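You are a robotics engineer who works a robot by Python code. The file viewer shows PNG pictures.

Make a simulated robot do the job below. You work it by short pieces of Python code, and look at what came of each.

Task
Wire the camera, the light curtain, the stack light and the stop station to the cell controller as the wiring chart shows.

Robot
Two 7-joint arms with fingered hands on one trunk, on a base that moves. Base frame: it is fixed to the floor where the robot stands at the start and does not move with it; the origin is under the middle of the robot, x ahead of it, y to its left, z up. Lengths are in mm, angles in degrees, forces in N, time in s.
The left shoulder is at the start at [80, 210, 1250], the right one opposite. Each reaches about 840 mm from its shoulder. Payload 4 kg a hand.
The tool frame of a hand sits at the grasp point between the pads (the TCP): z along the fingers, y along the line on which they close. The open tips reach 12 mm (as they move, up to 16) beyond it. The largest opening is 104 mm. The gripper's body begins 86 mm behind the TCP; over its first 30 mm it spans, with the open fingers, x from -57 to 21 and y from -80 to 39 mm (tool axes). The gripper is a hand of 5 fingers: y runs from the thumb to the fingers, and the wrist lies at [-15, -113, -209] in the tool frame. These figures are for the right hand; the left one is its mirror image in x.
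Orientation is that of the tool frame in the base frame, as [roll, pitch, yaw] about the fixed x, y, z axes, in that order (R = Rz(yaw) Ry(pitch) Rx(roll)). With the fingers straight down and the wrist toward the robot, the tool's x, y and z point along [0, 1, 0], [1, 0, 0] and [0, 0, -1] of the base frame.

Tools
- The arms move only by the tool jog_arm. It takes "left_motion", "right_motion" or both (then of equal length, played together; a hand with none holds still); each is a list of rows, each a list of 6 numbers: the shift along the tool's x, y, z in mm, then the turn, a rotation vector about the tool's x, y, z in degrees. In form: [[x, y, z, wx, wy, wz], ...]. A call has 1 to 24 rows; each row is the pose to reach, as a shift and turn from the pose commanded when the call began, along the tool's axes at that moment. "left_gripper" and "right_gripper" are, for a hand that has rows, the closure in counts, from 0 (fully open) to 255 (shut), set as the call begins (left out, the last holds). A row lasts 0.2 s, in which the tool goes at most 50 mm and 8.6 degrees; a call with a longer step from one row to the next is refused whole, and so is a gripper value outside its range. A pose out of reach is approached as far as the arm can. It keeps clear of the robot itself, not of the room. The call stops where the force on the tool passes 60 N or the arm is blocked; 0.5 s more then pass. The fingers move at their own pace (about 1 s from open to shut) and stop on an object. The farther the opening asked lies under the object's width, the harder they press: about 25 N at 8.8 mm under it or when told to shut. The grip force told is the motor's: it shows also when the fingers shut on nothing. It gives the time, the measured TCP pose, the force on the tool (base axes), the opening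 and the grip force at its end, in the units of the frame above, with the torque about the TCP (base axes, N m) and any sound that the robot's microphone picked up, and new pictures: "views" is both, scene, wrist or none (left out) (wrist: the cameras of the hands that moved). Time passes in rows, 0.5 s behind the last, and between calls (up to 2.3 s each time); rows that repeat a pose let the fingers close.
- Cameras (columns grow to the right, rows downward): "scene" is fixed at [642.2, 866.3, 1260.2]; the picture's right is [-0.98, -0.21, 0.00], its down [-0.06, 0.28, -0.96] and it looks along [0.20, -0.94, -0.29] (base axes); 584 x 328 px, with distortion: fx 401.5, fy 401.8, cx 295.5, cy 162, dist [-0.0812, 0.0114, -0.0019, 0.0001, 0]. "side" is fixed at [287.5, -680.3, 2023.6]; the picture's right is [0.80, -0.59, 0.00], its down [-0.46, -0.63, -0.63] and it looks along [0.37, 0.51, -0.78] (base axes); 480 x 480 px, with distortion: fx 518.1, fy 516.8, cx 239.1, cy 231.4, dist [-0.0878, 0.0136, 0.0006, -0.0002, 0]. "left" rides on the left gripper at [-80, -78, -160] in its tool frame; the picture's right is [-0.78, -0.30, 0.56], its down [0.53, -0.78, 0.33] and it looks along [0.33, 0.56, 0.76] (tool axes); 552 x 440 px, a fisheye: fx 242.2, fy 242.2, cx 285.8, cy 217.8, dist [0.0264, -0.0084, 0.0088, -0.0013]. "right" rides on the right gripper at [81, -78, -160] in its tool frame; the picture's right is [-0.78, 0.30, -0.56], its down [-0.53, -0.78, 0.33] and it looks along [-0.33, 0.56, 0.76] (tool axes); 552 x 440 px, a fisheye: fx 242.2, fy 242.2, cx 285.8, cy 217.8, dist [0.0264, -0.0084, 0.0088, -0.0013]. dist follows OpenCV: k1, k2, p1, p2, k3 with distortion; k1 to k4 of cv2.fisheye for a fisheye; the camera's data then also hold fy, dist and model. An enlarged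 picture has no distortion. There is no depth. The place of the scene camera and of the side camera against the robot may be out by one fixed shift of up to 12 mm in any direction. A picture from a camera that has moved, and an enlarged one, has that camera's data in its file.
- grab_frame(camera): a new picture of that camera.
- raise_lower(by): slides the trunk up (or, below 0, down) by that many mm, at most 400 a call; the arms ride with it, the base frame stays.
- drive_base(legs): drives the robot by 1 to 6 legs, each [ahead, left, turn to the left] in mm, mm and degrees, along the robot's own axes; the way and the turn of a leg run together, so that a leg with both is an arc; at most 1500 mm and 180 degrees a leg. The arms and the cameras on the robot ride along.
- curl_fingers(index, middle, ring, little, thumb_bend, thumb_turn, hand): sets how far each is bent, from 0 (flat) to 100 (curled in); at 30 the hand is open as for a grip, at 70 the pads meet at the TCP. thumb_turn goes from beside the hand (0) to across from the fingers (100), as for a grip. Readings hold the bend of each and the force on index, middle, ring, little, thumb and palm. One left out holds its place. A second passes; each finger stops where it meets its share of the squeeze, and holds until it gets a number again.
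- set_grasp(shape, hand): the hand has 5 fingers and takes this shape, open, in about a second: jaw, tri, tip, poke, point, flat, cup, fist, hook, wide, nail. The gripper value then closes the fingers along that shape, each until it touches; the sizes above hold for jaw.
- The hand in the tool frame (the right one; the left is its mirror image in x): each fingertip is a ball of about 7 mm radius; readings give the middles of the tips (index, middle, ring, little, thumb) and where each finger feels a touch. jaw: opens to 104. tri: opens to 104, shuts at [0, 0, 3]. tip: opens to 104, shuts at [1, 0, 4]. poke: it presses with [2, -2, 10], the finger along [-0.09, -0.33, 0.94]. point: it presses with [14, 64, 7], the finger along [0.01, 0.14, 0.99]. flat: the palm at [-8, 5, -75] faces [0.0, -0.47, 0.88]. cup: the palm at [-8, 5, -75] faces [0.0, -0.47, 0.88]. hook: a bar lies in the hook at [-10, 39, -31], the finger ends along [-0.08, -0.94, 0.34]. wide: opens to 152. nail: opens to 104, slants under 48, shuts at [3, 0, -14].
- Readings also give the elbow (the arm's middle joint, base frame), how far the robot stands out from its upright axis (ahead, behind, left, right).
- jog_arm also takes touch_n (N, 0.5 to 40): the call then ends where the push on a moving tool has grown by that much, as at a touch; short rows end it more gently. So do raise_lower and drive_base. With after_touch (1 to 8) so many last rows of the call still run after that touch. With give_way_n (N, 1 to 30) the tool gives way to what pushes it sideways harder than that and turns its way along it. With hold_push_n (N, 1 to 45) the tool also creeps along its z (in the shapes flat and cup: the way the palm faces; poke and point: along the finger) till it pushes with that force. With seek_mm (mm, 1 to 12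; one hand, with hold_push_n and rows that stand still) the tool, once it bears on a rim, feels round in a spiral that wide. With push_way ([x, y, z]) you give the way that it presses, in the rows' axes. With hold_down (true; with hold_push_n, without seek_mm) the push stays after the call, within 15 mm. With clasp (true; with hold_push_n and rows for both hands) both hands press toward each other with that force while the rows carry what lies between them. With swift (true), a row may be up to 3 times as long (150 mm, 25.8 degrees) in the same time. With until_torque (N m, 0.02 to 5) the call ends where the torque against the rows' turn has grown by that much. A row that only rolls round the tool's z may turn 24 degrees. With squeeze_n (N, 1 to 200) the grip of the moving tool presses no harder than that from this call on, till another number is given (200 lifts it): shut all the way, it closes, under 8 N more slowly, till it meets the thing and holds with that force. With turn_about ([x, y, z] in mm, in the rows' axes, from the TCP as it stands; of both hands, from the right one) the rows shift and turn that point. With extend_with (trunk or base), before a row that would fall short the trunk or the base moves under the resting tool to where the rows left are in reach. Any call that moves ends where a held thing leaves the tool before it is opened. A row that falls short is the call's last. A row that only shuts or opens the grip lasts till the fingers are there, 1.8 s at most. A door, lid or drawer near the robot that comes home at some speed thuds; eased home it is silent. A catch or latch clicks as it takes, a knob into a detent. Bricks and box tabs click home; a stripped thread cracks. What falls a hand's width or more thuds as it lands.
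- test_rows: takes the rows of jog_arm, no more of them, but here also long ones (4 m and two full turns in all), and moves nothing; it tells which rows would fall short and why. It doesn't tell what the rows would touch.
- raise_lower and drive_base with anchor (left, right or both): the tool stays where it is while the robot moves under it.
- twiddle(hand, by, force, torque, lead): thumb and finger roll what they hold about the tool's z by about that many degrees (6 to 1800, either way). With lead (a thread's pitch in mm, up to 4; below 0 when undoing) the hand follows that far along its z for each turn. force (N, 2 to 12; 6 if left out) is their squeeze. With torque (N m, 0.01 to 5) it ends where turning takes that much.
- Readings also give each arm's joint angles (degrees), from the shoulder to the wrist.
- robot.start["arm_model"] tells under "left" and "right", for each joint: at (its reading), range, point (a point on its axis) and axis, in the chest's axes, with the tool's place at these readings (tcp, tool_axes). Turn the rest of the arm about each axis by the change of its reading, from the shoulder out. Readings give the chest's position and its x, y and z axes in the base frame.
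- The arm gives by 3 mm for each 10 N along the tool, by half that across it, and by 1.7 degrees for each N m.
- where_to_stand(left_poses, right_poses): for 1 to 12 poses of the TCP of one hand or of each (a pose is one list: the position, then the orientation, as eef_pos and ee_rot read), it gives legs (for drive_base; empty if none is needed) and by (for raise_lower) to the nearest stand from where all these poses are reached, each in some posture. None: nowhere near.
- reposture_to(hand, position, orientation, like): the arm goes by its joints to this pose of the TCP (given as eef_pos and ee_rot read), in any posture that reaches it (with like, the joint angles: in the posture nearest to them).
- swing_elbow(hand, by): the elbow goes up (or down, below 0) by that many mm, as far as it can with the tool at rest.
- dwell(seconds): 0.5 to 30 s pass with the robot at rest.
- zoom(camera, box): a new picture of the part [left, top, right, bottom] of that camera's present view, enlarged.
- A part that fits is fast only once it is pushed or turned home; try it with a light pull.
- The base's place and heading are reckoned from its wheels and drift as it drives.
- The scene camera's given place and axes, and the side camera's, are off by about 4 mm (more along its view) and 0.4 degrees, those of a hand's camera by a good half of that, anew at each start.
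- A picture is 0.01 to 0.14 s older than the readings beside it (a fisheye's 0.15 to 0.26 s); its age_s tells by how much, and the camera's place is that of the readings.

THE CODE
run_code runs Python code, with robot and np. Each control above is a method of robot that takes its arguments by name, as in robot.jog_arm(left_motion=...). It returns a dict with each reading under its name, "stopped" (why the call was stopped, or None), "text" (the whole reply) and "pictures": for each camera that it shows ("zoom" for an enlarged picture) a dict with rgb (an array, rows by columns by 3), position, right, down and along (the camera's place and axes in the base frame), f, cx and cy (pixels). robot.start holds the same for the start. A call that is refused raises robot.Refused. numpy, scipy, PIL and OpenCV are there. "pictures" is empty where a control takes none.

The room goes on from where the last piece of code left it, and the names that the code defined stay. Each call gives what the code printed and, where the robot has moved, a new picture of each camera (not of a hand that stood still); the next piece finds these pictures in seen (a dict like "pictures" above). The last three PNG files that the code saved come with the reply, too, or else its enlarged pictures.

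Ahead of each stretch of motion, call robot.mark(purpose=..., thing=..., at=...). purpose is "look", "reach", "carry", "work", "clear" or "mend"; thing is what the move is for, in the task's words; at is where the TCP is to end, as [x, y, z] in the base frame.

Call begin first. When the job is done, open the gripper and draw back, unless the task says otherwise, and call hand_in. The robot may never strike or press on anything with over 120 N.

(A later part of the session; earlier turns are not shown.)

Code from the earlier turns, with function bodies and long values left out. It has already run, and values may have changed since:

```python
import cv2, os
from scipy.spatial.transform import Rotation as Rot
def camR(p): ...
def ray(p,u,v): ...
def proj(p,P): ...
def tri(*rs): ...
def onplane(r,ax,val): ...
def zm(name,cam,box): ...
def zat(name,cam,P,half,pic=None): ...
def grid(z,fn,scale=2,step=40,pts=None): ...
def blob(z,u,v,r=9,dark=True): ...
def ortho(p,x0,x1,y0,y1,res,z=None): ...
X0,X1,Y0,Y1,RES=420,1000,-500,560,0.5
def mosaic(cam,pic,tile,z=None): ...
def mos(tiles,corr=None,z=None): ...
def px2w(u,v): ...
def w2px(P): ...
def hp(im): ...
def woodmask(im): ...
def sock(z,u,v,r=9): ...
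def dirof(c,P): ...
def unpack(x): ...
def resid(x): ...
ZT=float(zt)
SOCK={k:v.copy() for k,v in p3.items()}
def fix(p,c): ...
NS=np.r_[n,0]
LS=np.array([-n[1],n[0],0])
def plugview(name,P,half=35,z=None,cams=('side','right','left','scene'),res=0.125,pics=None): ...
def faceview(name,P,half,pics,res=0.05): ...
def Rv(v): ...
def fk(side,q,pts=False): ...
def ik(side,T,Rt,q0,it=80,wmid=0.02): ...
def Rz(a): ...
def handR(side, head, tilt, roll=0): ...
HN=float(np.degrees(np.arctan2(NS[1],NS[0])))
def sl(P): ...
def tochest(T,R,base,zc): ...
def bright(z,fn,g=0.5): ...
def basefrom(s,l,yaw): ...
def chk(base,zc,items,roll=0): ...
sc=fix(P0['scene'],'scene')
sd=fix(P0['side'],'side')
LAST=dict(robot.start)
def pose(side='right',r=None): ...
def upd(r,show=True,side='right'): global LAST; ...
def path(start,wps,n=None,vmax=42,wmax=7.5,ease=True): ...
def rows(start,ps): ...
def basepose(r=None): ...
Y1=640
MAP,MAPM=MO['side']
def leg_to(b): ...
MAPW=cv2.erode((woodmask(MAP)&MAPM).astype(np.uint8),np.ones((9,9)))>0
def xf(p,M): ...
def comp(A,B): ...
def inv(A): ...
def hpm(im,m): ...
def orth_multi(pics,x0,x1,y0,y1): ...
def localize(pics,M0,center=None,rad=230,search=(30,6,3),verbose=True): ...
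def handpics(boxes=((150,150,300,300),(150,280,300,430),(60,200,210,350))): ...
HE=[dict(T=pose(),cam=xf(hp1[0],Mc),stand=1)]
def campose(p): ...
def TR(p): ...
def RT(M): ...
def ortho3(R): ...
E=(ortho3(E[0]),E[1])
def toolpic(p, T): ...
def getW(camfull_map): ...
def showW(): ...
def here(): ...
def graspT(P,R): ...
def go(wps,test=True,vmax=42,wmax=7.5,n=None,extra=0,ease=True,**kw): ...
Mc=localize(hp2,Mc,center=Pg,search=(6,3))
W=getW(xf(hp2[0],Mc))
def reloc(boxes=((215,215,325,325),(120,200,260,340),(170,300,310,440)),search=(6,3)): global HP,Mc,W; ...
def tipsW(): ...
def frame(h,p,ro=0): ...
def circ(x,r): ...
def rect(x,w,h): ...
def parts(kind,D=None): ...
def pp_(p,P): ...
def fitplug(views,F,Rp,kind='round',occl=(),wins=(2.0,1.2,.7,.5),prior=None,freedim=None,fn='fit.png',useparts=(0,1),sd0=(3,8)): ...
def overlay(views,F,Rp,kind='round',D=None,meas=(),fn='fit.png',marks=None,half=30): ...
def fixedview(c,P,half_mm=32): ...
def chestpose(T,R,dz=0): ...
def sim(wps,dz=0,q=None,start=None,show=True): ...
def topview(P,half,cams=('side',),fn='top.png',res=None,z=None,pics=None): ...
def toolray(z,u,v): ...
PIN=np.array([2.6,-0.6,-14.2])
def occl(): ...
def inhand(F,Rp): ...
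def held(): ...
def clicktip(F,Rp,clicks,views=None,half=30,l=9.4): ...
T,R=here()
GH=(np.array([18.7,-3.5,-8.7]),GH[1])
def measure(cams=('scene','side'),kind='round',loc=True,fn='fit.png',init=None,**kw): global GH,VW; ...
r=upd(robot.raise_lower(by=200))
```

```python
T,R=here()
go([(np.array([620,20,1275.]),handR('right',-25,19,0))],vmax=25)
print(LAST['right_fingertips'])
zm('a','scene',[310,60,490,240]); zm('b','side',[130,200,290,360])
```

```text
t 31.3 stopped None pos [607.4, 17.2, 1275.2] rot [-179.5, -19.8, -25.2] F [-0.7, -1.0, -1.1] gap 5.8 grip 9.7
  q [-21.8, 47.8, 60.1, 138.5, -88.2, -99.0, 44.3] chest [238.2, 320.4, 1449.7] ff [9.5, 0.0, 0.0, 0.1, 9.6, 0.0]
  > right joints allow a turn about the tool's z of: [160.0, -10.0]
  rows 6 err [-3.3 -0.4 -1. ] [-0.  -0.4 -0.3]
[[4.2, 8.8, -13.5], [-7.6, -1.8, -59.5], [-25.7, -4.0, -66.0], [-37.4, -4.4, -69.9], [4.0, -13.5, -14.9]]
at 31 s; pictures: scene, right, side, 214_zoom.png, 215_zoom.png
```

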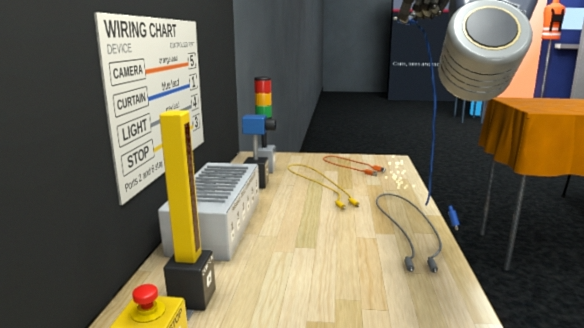

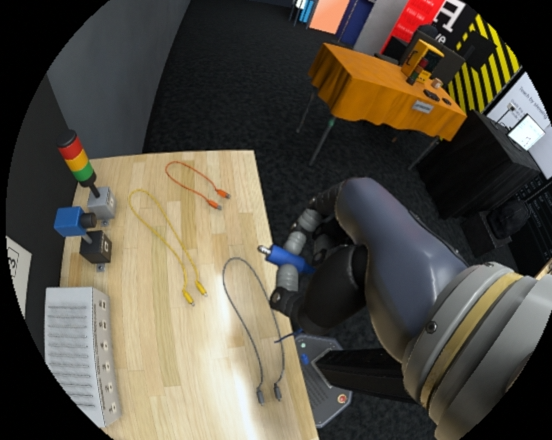

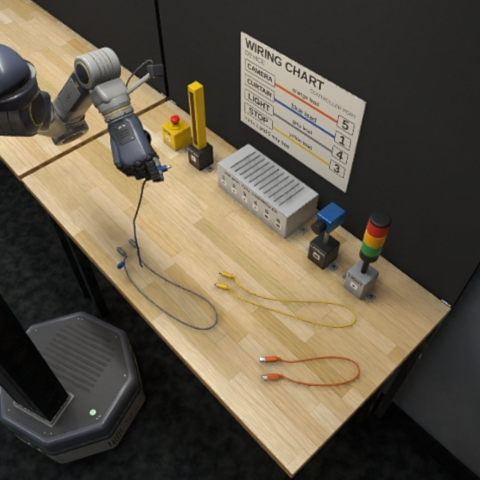

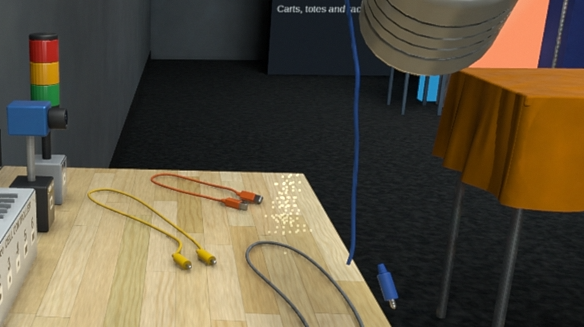

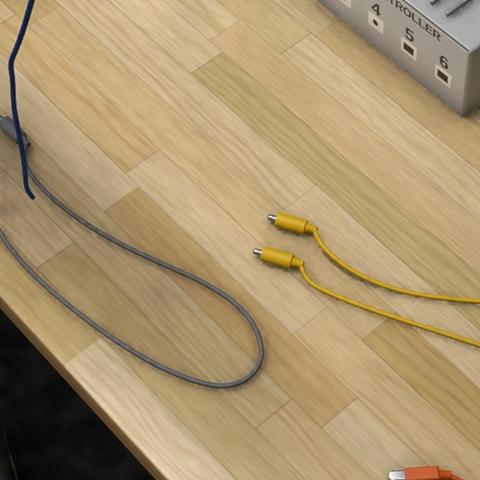

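```python
def align(R,a_tool,a_world):
    a=R@a_tool; v=np.cross(a,a_world); s=np.linalg.norm(v)
    return R if s<1e-9 else Rv(v/s*np.arctan2(s,a@a_world))@R
def insert_pose(k,gap,roll=10,l=9.4,R0=None,off=(0,0)):
    # tool pose with the plug's axis on the socket's, the pin's tip 'gap' before the face
    a=GH[1][:,0]; R=align(handR('right',HN,np.degrees(np.arcsin(a[2])),roll) if R0 is None else R0,a,NS)
    return SOCK[k]+LS*off[0]+[0,0,off[1]]-NS*(gap+l)-R@GH[0],R
Ti,Ri=insert_pose('p1',14)
w1=[(np.array([720,190,1280.]),handR('right',-5,17,0)),(np.array([790,300,1240.]),handR('right',6,15,3)),(np.array([800,305,1160.]),handR('right',6,13,5))]
sim(w1); sim(w1+[(Ti,Ri)]); sim(w1+[(Ti,Ri)],dz=-110)
print(robot.test_rows(right_motion=rows(here(),path(here(),w1,vmax=30)))['text'])
```

```text
12 end [-54  70  86  91 -99 -75  84   0   0] min [ -58   63   71   91 -112  -83   49] max [-35  78  86 137 -97 -75  84   0   0]
19 end [-16  44  77  42 -80 -58 104   0   0] min [ -58   44   71   42 -112  -83   49] max [-16  78  90 137 -80 -58 104   0   0]
20 end [-27  54  85  64 -81 -67  87   0   0] min [ -53   54   54   64 -125  -91   45] max [-27  90  89 136 -81 -67  87   0   0]
every row is in reach
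right fingertips at the last pose, as now bent (base frame): [[795.0, 292.0, 1177.0], [772.0, 297.0, 1220.0], [753.0, 297.0, 1223.0], [741.0, 296.0, 1224.0], [791.0, 315.0, 1181.0]]
at 34 s; pictures: scene, side
```

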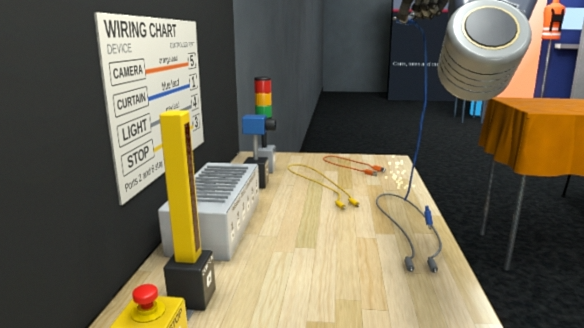

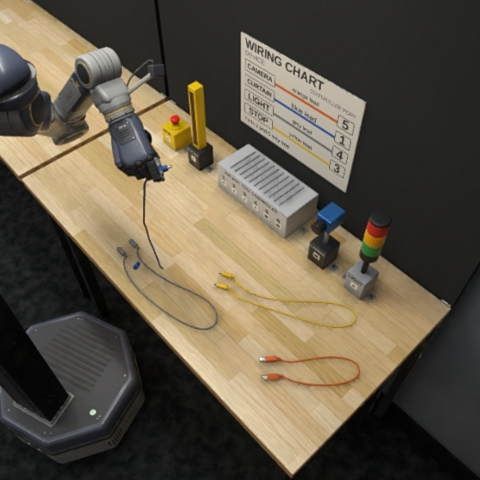

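```python
print(tri(ray(sc,429.5,225),ray(sd,135,269)),tri(ray(sc,406,199),ray(sd,162,268)))
go(w1,vmax=30,test=False)
print(LAST['right_fingertips'],LAST['right_elbow'])
zm('a','scene',[220,160,420,328]); zm('b','side',[110,140,230,260])
```

```text
(array([539.69, 109.88, 900.09]), array([2.21, 2.21])) (array([588.34,  51.2 , 928.98]), array([0.7, 0.7]))
t 40.1 stopped None pos [793.4, 302.8, 1165.9] rot [-174.8, -13.3, 5.4] F [0.4, -0.1, 0.1] gap 5.4 grip 9.9
  q [-49.4, 53.6, 66.9, 91.4, -81.9, -92.4, 82.5] chest [238.0, 320.6, 1450.1] ff [9.4, 0.0, 0.1, 0.1, 9.5, 0.0]
  > right joints allow a turn about the tool's z of: [110.0, -330.0]
  rows 16 err [ 2.9 -0.7  2.5] [-0.   0.2  0.3]
[[4.2, 8.8, -13.5], [-7.6, -1.8, -59.5], [-25.7, -4.0, -66.0], [-37.4, -4.4, -69.9], [3.2, -13.0, -14.9]] [442.0, 403.9, 1266.0]
at 40 s; pictures: scene, right, side, 220_zoom.png, 221_zoom.png
```

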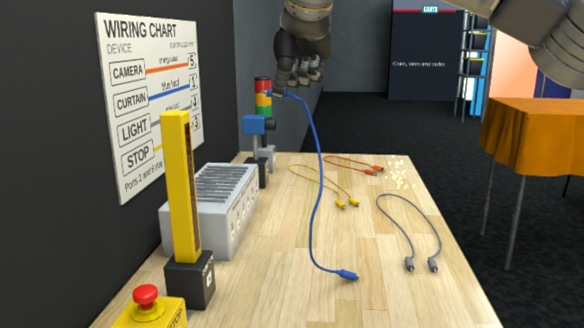

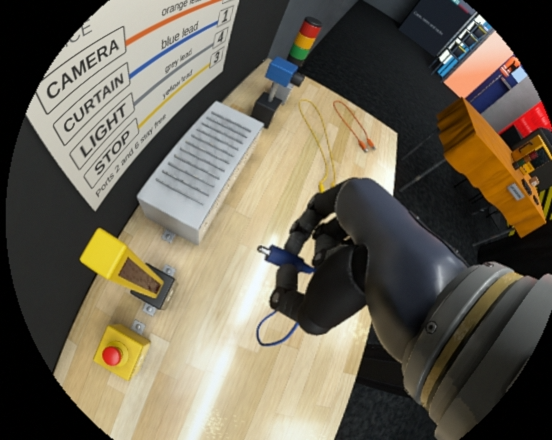

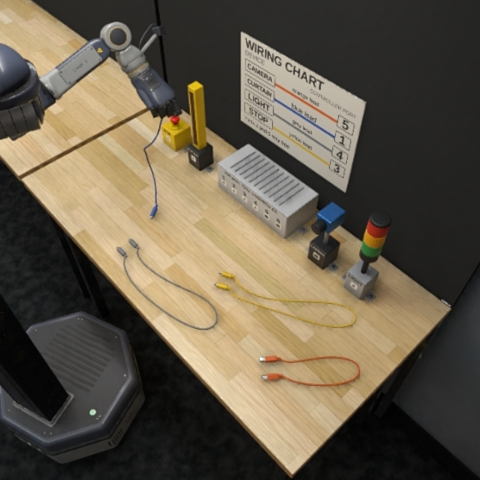

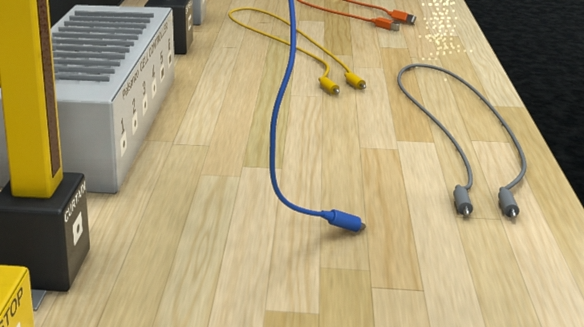

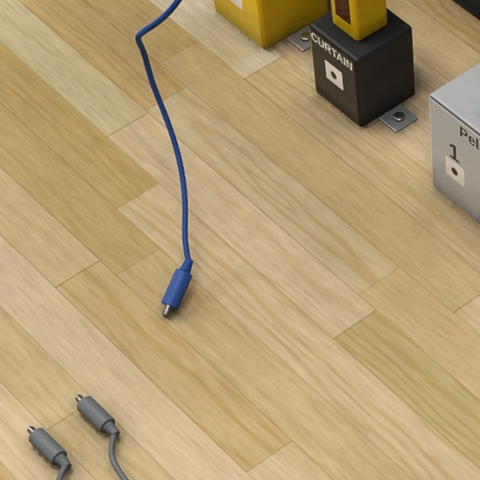

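```python
Ti,Ri=insert_pose('p1',14); print(Ti)
go([(np.array([835,262,1030.]),Ri)],vmax=28)
print(LAST['right_fingertips'],LAST['right_elbow'])
zm('a','scene',[220,130,420,328]); zm('b','side',[110,140,230,260])
```

```text
[869.23 225.92 888.78]
t 41.9 stopped None pos [824.8, 260.3, 1031.5] rot [-169.5, -8.6, 0.3] F [0.8, -0.3, 0.1] gap 5.4 grip 10.3
  q [-37.5, 46.7, 75.8, 75.6, -70.8, -80.1, 89.1] chest [237.8, 320.5, 1448.7] ff [9.5, 0.0, 0.0, 0.0, 9.5, 0.0]
  > right joints allow a turn about the tool's z of: [110.0, -280.0]
  rows 6 err [-2.1 -0.6 -2.1] [ 0.3 -0.  -0.5]
[[4.2, 8.8, -13.5], [-7.6, -1.8, -59.5], [-25.7, -4.0, -66.0], [-37.4, -4.4, -69.9], [3.2, -13.0, -14.9]] [474.3, 370.8, 1240.7]
at 42 s; pictures: scene, right, side, 225_zoom.png, 226_zoom.png
```

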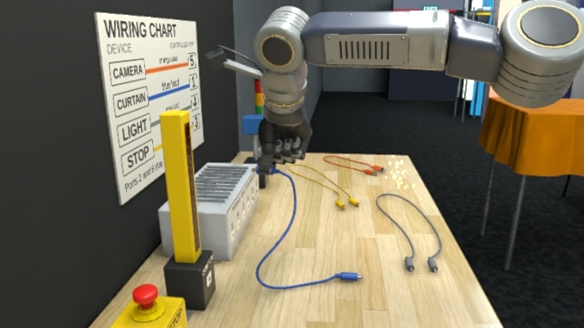

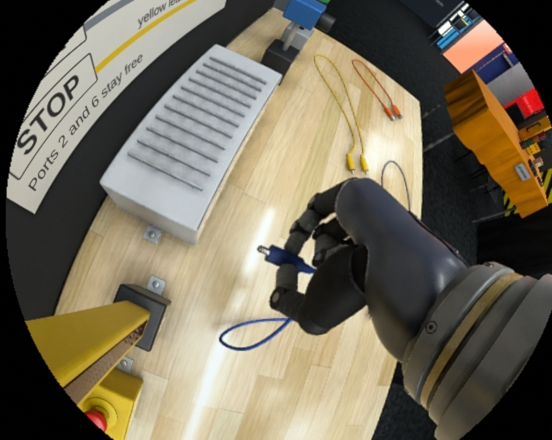

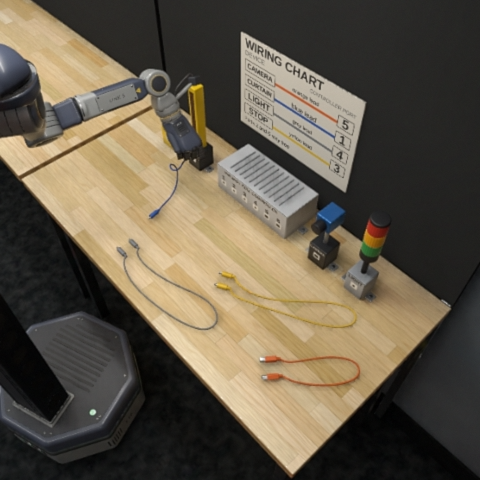

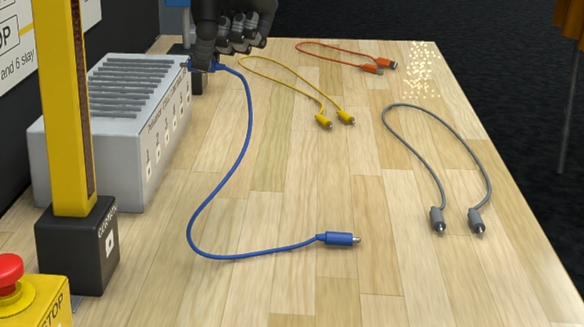

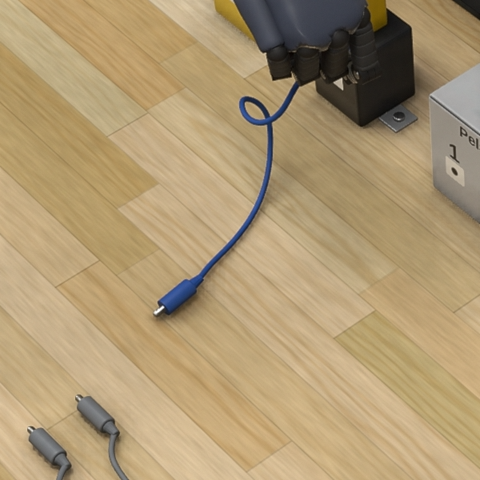

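```python
Ti,Ri=insert_pose('p1',12)
go([(Ti+[-10,4,35],Ri),(Ti,Ri)],vmax=30)
print(LAST['right_fingertips'],LAST['right_elbow'])
def report(k,F,Rp,l=9.4):
    tip=F+Rp[:,0]*l; d=tip-SOCK[k]; a=Rp[:,0]
    print('tip vs %s: depth %.2f  left %.2f  up %.2f | yaw %.1f pitch %.1f'%(k,d@NS,d@LS,d[2],np.degrees(np.arcsin(a@LS)),np.degrees(np.arcsin(a[2]))))
F,Rp=measure(cams=('scene','side'),fn='a.png'); report('p1',F,Rp)
overlay(VW,F,Rp,fn='b.png',marks=SOCK['p1'],half=40)
```

```text
t 43.7 stopped None pos [866.1, 226.0, 893.4] rot [-169.7, -8.5, 0.9] F [0.2, -0.1, -0.1] gap 5.4 grip 10.2
  q [-15.5, 42.2, 71.1, 42.4, -74.5, -60.6, 103.9] chest [238.5, 319.9, 1450.2] ff [9.7, 0.0, 0.0, 0.0, 9.7, 0.0]
  > right joints allow a turn about the tool's z of: [40.0, -180.0]
  rows 6 err [1.6 0.5 0.7] [0.1 0.1 0.1]
[[4.2, 8.8, -13.5], [-7.6, -1.8, -59.5], [-25.7, -4.0, -66.0], [-37.4, -4.4, -69.9], [3.2, -13.0, -14.9]] [535.2, 315.0, 1222.8]
loc n=37 med=0.22 shift [7.42 1.07 0.52] rot [-0.08, 0.75, 0.04] sd [0.35, 0.85, 0.65, 0.15, 0.13, 0.08]
W: tcp shift [ 3.08 -0.29 -0.41] rot [-0.11  0.64  0.04]
pinch [869.86 223.8  907.3 ] above bench 45.9641141128551
fit F [887.66 227.8  906.79] head 4.8 pitch 1.1 roll 11.1 n [89, 73, 43] sd [0.07 0.07 0.09 0.2  0.47 0.35] {}
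in hand: F [ 20.2  -3.7 -10.6] axis tilt 7.3 yaw -2.6 grip behind front 16.9 axis off tips [-0.2 -0.9  1.4]
tip vs p1: depth -12.24  left -0.72  up 5.64 | yaw -1.4 pitch 1.1
at 44 s; pictures: scene, right, side, a.png, b.png
```

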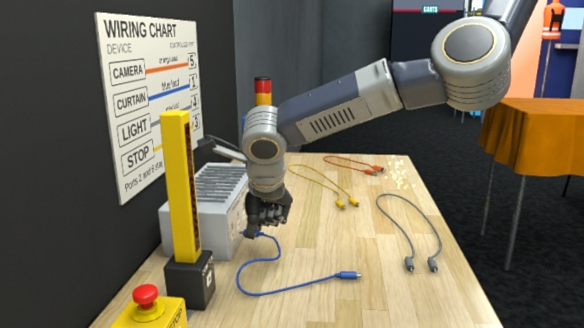

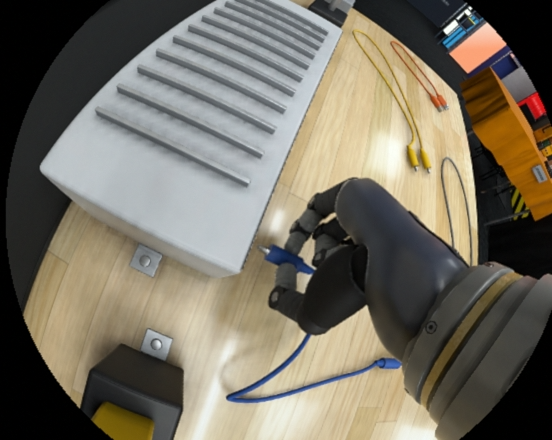

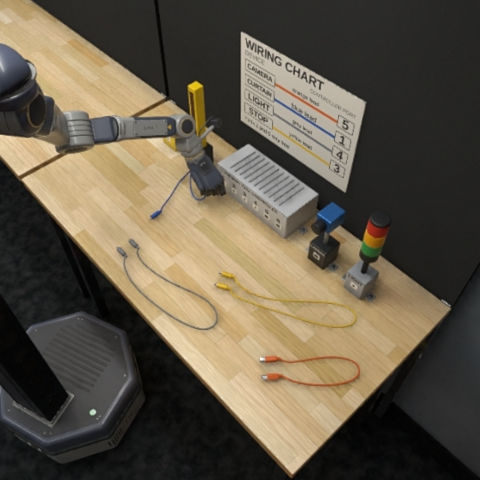

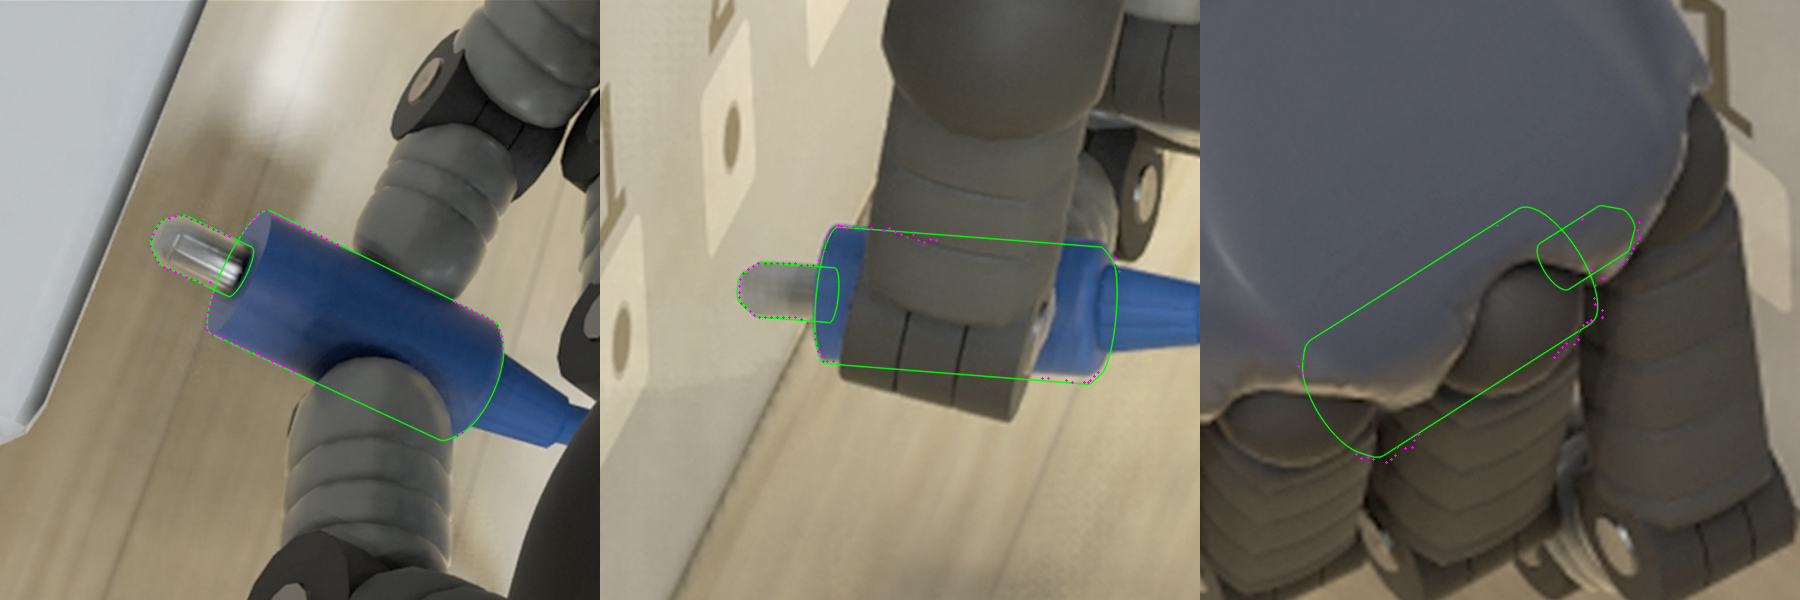

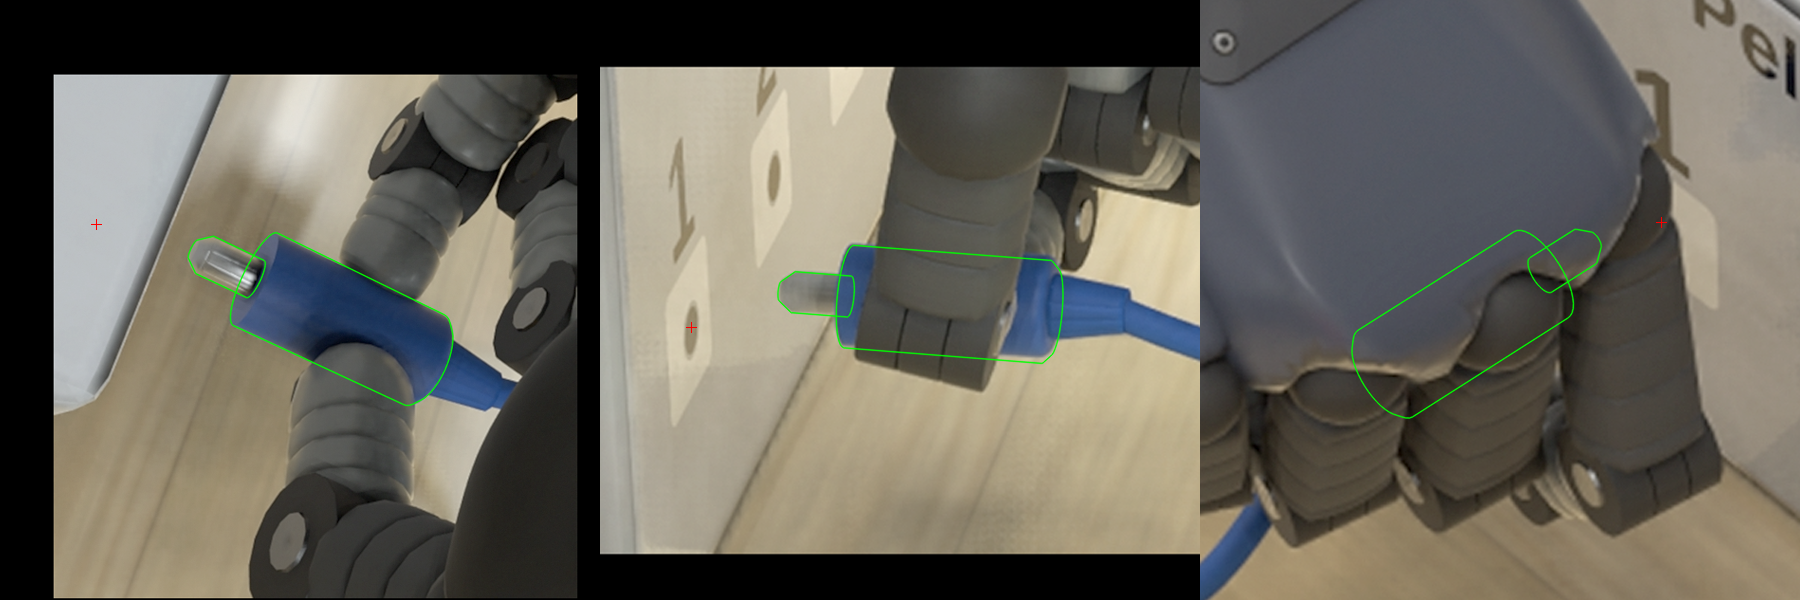

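```python
def autoboxes(full,M0,n=4,sz=120):
    p=xf(full,M0); wm=woodmask(full['rgb']); H,Wd=wm.shape; T,R=here()
    us,vs=np.meshgrid(np.arange(4,Wd,8),np.arange(4,H,8)); val=np.zeros(us.shape)
    K=np.array([[p['f'],0,p['cx']],[0,p['fy'],p['cy']],[0,0,1.]])
    x=cv2.fisheye.undistortPoints(np.c_[us.ravel(),vs.ravel()][None].astype(float),K,np.array(p['dist'],float))[0]
    d=np.c_[x,np.ones(len(x))]@camR(p).T; t=(ZT-p['position'][2])/np.minimum(d[:,2],-1e-6); Q=p['position']+d*t[:,None]
    i=((X1-Q[:,0])/RES).clip(-1,1e5).astype(int); j=((Y1-Q[:,1])/RES).clip(-1,1e5).astype(int)
    ok=(i>=0)&(i<MAP.shape[0])&(j>=0)&(j<MAP.shape[1])&(np.hypot(us.ravel()-p['cx'],vs.ravel()-p['cy'])<235)&(np.abs(Q[:,:2]-T[:2]).max(1)<260)
    ok[ok]=MAPW[i[ok],j[ok]]; val=(ok&wm[vs.ravel(),us.ravel()]).reshape(us.shape).astype(np.float32)
    k=sz//8; out=[]
    for _ in range(n):
        s=cv2.boxFilter(val,-1,(k,k),anchor=(0,0),normalize=False,borderType=cv2.BORDER_CONSTANT)[:val.shape[0]-k+1,:val.shape[1]-k+1]
        a,b=np.unravel_index(s.argmax(),s.shape)
        if s.max()<30: break
        out.append((b*8,a*8,min(Wd,b*8+sz),min(H,a*8+sz))); val[a:a+k,b:b+k]=0
    return out
def reloc(box=(235,215,325,305),n=4,search=(7,3,2)):
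    global Mc,W,HP
    full=robot.grab_frame(camera='right')['pictures']['right']; T,R=here()
    M0=comp(comp(TR((T,R)),E),inv(campose(full))); M0=(ortho3(M0[0]),M0[1]); M0=(M0[0],(R@E[1]+T)-M0[0]@full['position'])
    HP=[full]+[zm('t','right',b) for b in [box]+autoboxes(full,M0,n)]
    Mc=localize(HP,M0,center=T,rad=280,search=search); Wf=getW(xf(HP[0],Mc)); HE.append(dict(T=pose(),cam=xf(HP[0],Mc),base=basepose()))
    Tp=pose()[0]; rv=Rot.from_matrix(Wf[0]).as_rotvec(); Ry=Rv([0,0,rv[2]]); W=(Ry,Wf[0]@Tp+Wf[1]-Ry@Tp); showW()
    T,R=here(); print('pinch',T+R@PIN,'above bench %.1f'%((T+R@PIN)[2]-ZT),'tilt err',np.degrees(rv[:2]).round(2))
def measure(cams=('scene','side'),kind='round',loc=True,fn='fit.png',init=None,**kw):
    global VW,GH
    if loc: reloc()
    F,Rp=init or held()
    VW=[xf(HP[1],Mc)]+[fixedview(c,F-Rp[:,0]*7) for c in cams]
    F,Rp=fitplug(VW,F,Rp,kind=kind,occl=occl(),fn=fn,**kw)
    GH=inhand(F,Rp); return F,Rp
F,Rp=measure(cams=('scene',),fn='a.png'); report('p1',F,Rp)
```

```text
loc n=95 med=0.15 shift [5.95 1.3  2.24] rot [0.01, 0.22, 0.19] sd [0.1, 0.28, 0.23, 0.04, 0.04, 0.02]
W: tcp shift [3.45 0.09 0.69] rot [0.   0.   0.19]
pinch [870.07 224.15 908.4 ] above bench 47.1 tilt err [-0.02  0.11]
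fit F [887.7  227.97 907.15] head 4.4 pitch -0.2 roll 11.2 n [89, 74] sd [0.07 0.07 0.09 0.2  0.44 0.39] {}
in hand: F [19.9 -3.3 -9.8] axis tilt 9.1 yaw -1.8 grip behind front 16.7 axis off tips [-0.3 -0.7  1.8]
tip vs p1: depth -12.19  left -0.61  up 5.79 | yaw -1.7 pitch -0.2
at 44 s; pictures: a.png
```

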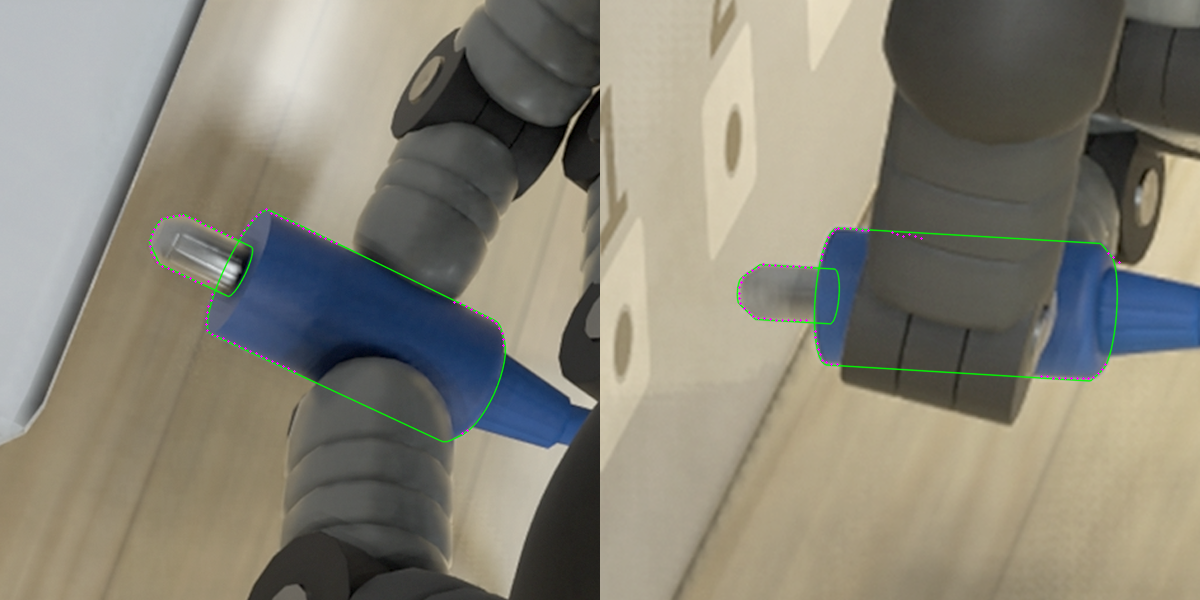

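```python
robot.mark(purpose='work',thing='blue lead, first plug into port 1',at=[float(x) for x in insert_pose('p1',-9.4,R0=here()[1])[0]])
Ti,Ri=insert_pose('p1',3,R0=here()[1])
go([(Ti,Ri)],vmax=6)
F,Rp=measure(cams=('scene',),fn='a.png'); report('p1',F,Rp)
```

```text
t 45.3 stopped None pos [874.0, 227.2, 887.4] rot [-170.2, -8.8, 2.9] F [0.2, -0.1, -0.6] gap 5.4 grip 10.5
  q [-13.1, 42.5, 69.3, 38.6, -76.0, -58.8, 105.0] chest [238.8, 319.8, 1450.2] ff [9.8, 0.0, 0.0, 0.0, 9.6, 0.0]
  > right joints allow a turn about the tool's z of: [30.0, -170.0]
  rows 2 err [-1.3  0.5 -0.1] [-0.5 -0.2  0.2]
loc n=81 med=0.15 shift [6.16 0.59 3.85] rot [0.07, 0.07, 0.08] sd [0.1, 0.25, 0.25, 0.03, 0.04, 0.02]
W: tcp shift [4.14 0.71 1.65] rot [0.   0.   0.04]
pinch [878.65 226.1  903.38] above bench 42.1 tilt err [ 0.06 -0.1 ]
fit F [895.9  230.16 901.34] head 6.0 pitch -0.1 roll 10.7 n [62, 80] sd [0.08 0.12 0.1  0.2  0.44 0.52] {}
in hand: F [19.5 -2.9 -9. ] axis tilt 9.3 yaw -1.5 grip behind front 16.5 axis off tips [-0.4 -0.4  2.5]
tip vs p1: depth -3.79  left 0.94  up -0.01 | yaw -0.2 pitch -0.1
at 45 s; pictures: scene, right, side, a.png
```

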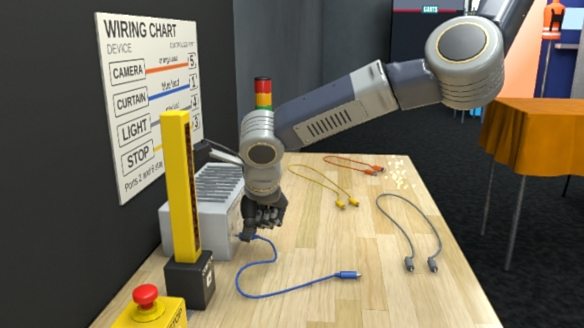

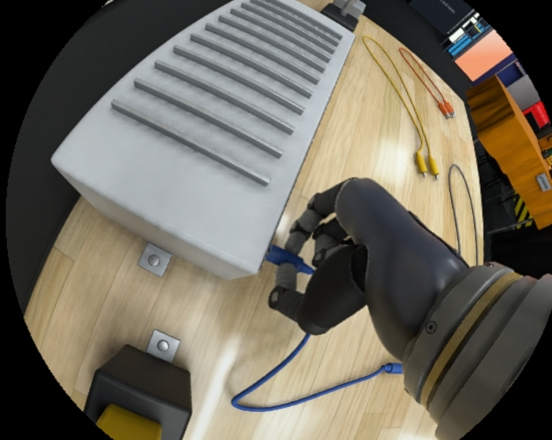

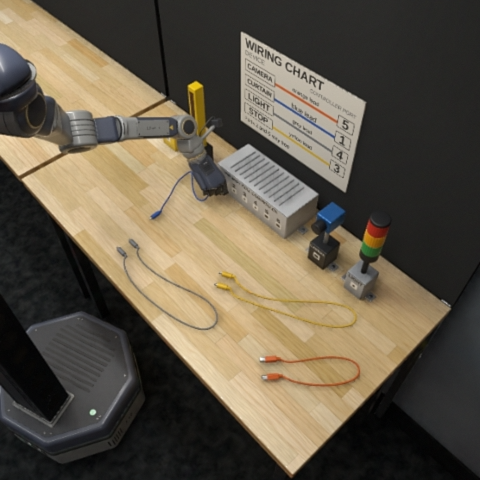

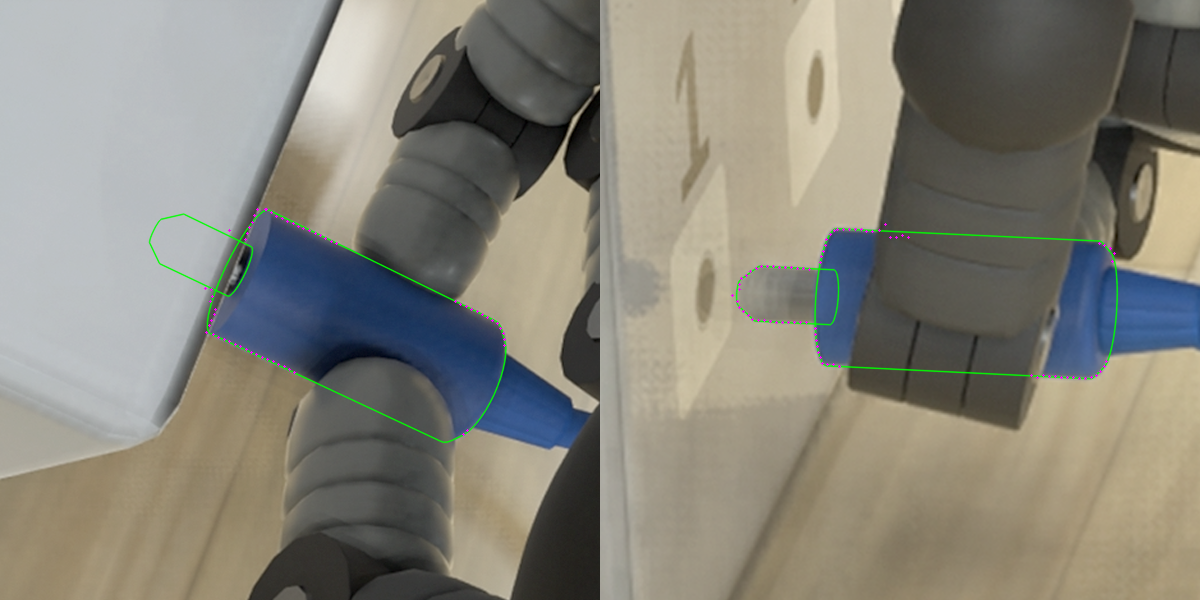

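```python
T,R=here(); T_start=T.copy()
go([(T+NS*3-LS*0.7,R),(T+NS*16.5-LS*0.7,R)],vmax=2.2,ease=False,touch_n=12,squeeze_n=15,right_gripper=255)
print('went',(here()[0]-T_start)@NS,LAST['right_fingertips'],LAST['right_ft_torque'])
z=fixedview('scene',SOCK['p1']-NS*15,25); grid(z,'a.png',pts=[SOCK['p1']])
```

```text
t 47.2 stopped None pos [884.9, 224.9, 886.9] rot [-170.1, -8.7, 2.5] F [-11.4, -2.9, -0.8] gap 5.3 grip 14.8
  q [-8.1, 44.6, 66.8, 32.5, -78.5, -58.6, 107.6] chest [235.2, 318.6, 1449.4] ff [14.5, 0.0, 0.0, 0.1, 14.0, 0.1]
  > right joints allow a turn about the tool's z of: [20.0, -160.0]
  rows 8 err [-5.6 -3.4 -0.5] [ 0.1  0.1 -0.4]
went 10.590886122587643 [[6.2, 8.2, -12.6], [-7.6, -1.8, -59.5], [-25.7, -4.0, -66.0], [-37.4, -4.4, -69.9], [0.9, -13.1, -14.5]] [0.03, -0.12, -0.07]
at 47 s; pictures: scene, right, side, a.png
```

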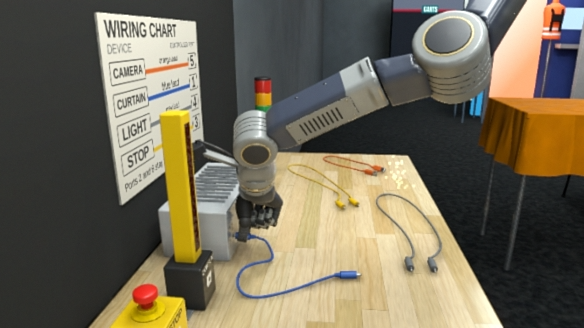

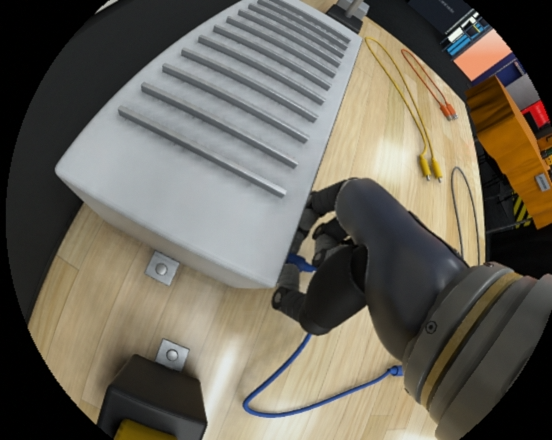

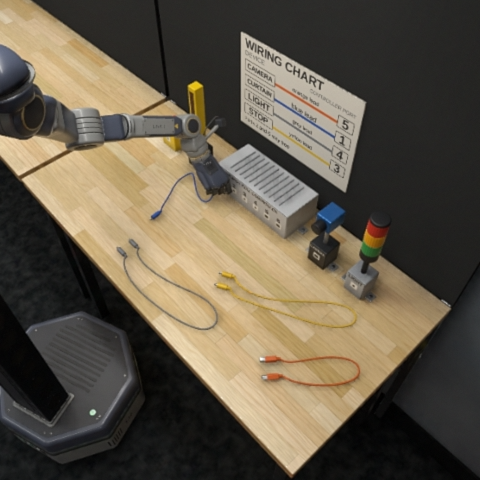

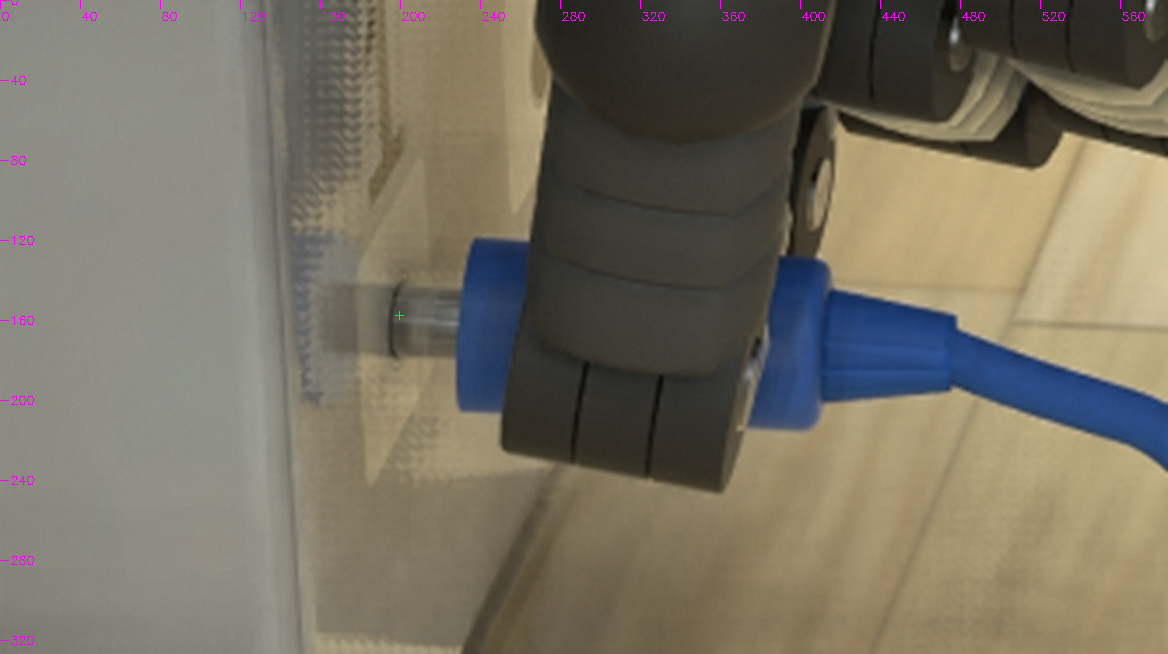

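```python
reloc()
def inhole(k):
    def pr(F,Rp):
        a=Rp[:,0]; t=((SOCK[k]-F)@NS)/(a@NS); d=F+a*t-SOCK[k]; return np.array([d@LS,d[2]])/0.5
    return pr
F0=SOCK['p1']-NS*5.8
VW=[xf(HP[1],Mc),fixedview('scene',F0-NS*7),fixedview('side',F0-NS*7)]
overlay(VW,F0,frame(HN,0),fn='b.png',marks=tipsW())
F,Rp=fitplug(VW[1:2],F0,frame(HN,0),occl=occl(),prior=inhole('p1'),fn='a.png',useparts=(0,)); report('p1',F,Rp); inhand(F,Rp)
```

```text
loc n=82 med=0.14 shift [5.15 1.11 1.78] rot [0.21, 0.14, 0.09] sd [0.09, 0.2, 0.22, 0.02, 0.03, 0.02]
W: tcp shift [ 2.69  0.8  -0.66] rot [0.   0.   0.13]
pinch [888.11 223.87 900.56] above bench 39.2 tilt err [-0.06  0.13]
fit F [903.93 229.57 900.57] head 13.2 pitch 4.5 roll -0.3 n [45] sd [0.25 0.43 0.26 0.23 1.1  1.95] {}
tip vs p1: depth 4.03  left 0.65  up -0.02 | yaw 7.0 pitch 4.5
in hand: F [ 18.5  -5.1 -11. ] axis tilt 5.7 yaw -9.7 grip behind front 15.3 axis off tips [-0.1 -0.1  1.1]
at 47 s; pictures: b.png, a.png
```

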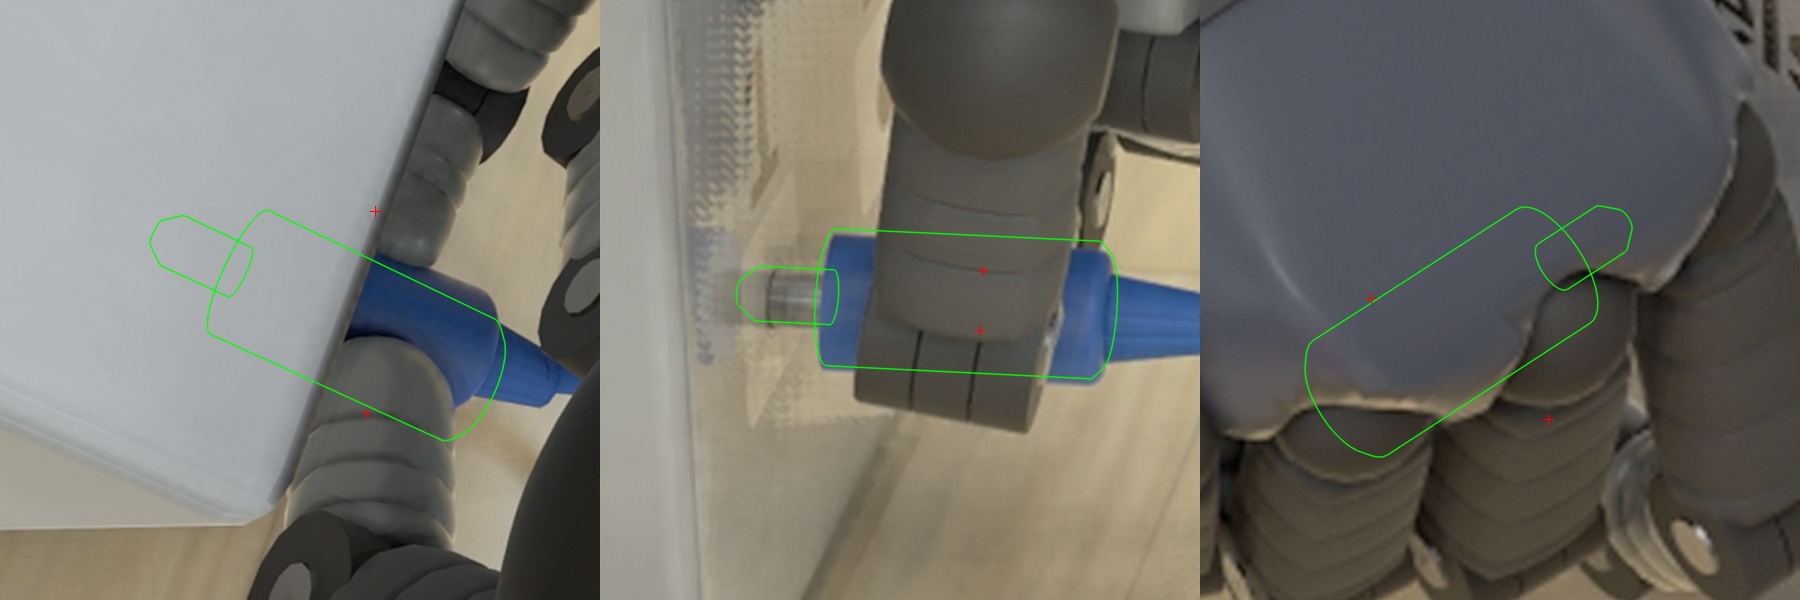

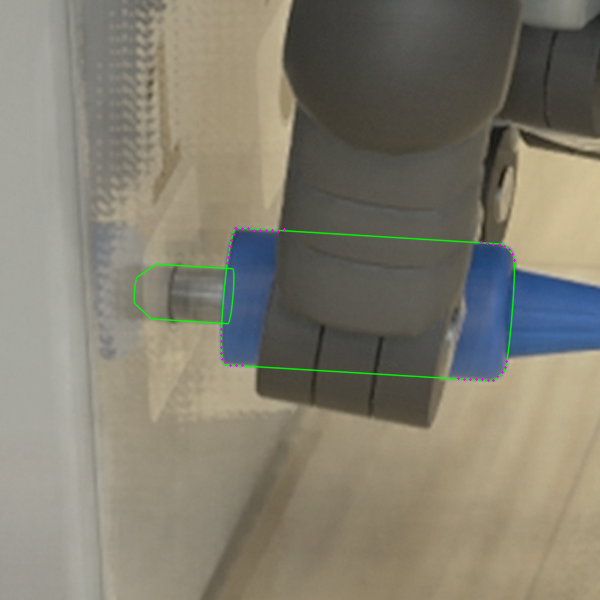

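```python
def nudge(steps,vmax=2.5,extra=0,**kw):
    T,R=here(); T0=T.copy()
    r=go([(T+NS*a+LS*b+[0,0,c],R) for a,b,c in steps],vmax=vmax,ease=False,extra=extra,test=False,**kw)
    d=here()[0]-T0; f=W[0]@np.array(r['right_contact_force'])
    print('  moved s,l,z %.1f %.1f %.1f | force s,l,z %.1f %.1f %.1f'%(d@NS,d@LS,d[2],f@NS,f@LS,f[2]),'tips',r['right_fingertips'][0],r['right_fingertips'][4])
    return r
nudge([(0.5,2.6,1.2),(4,3.0,1.3)],extra=1)
z=fixedview('scene',SOCK['p1']-NS*15,25); grid(z,'a.png',pts=[SOCK['p1']])
```

```text
t 48.1 stopped None pos [888.2, 228.0, 889.0] rot [-170.2, -8.6, 2.3] F [-11.4, -4.2, -1.4] gap 5.2 grip 15.1
  q [-7.1, 45.4, 66.1, 30.8, -79.3, -59.0, 108.6] chest [236.4, 318.7, 1450.2] ff [16.2, 0.0, 0.0, 0.0, 13.3, 0.0]
  > right joints allow a turn about the tool's z of: [20.0, -160.0]
  > heard: snap
  rows 4 err [-0.4 -0.3  0.8] [-0.1  0.1 -0.2]
  moved s,l,z 3.6 2.7 2.1 | force s,l,z -11.8 -3.0 -1.4 tips [6.2, 8.2, -12.6] [2.4, -13.2, -15.1]
at 48 s; pictures: scene, right, side, a.png
```

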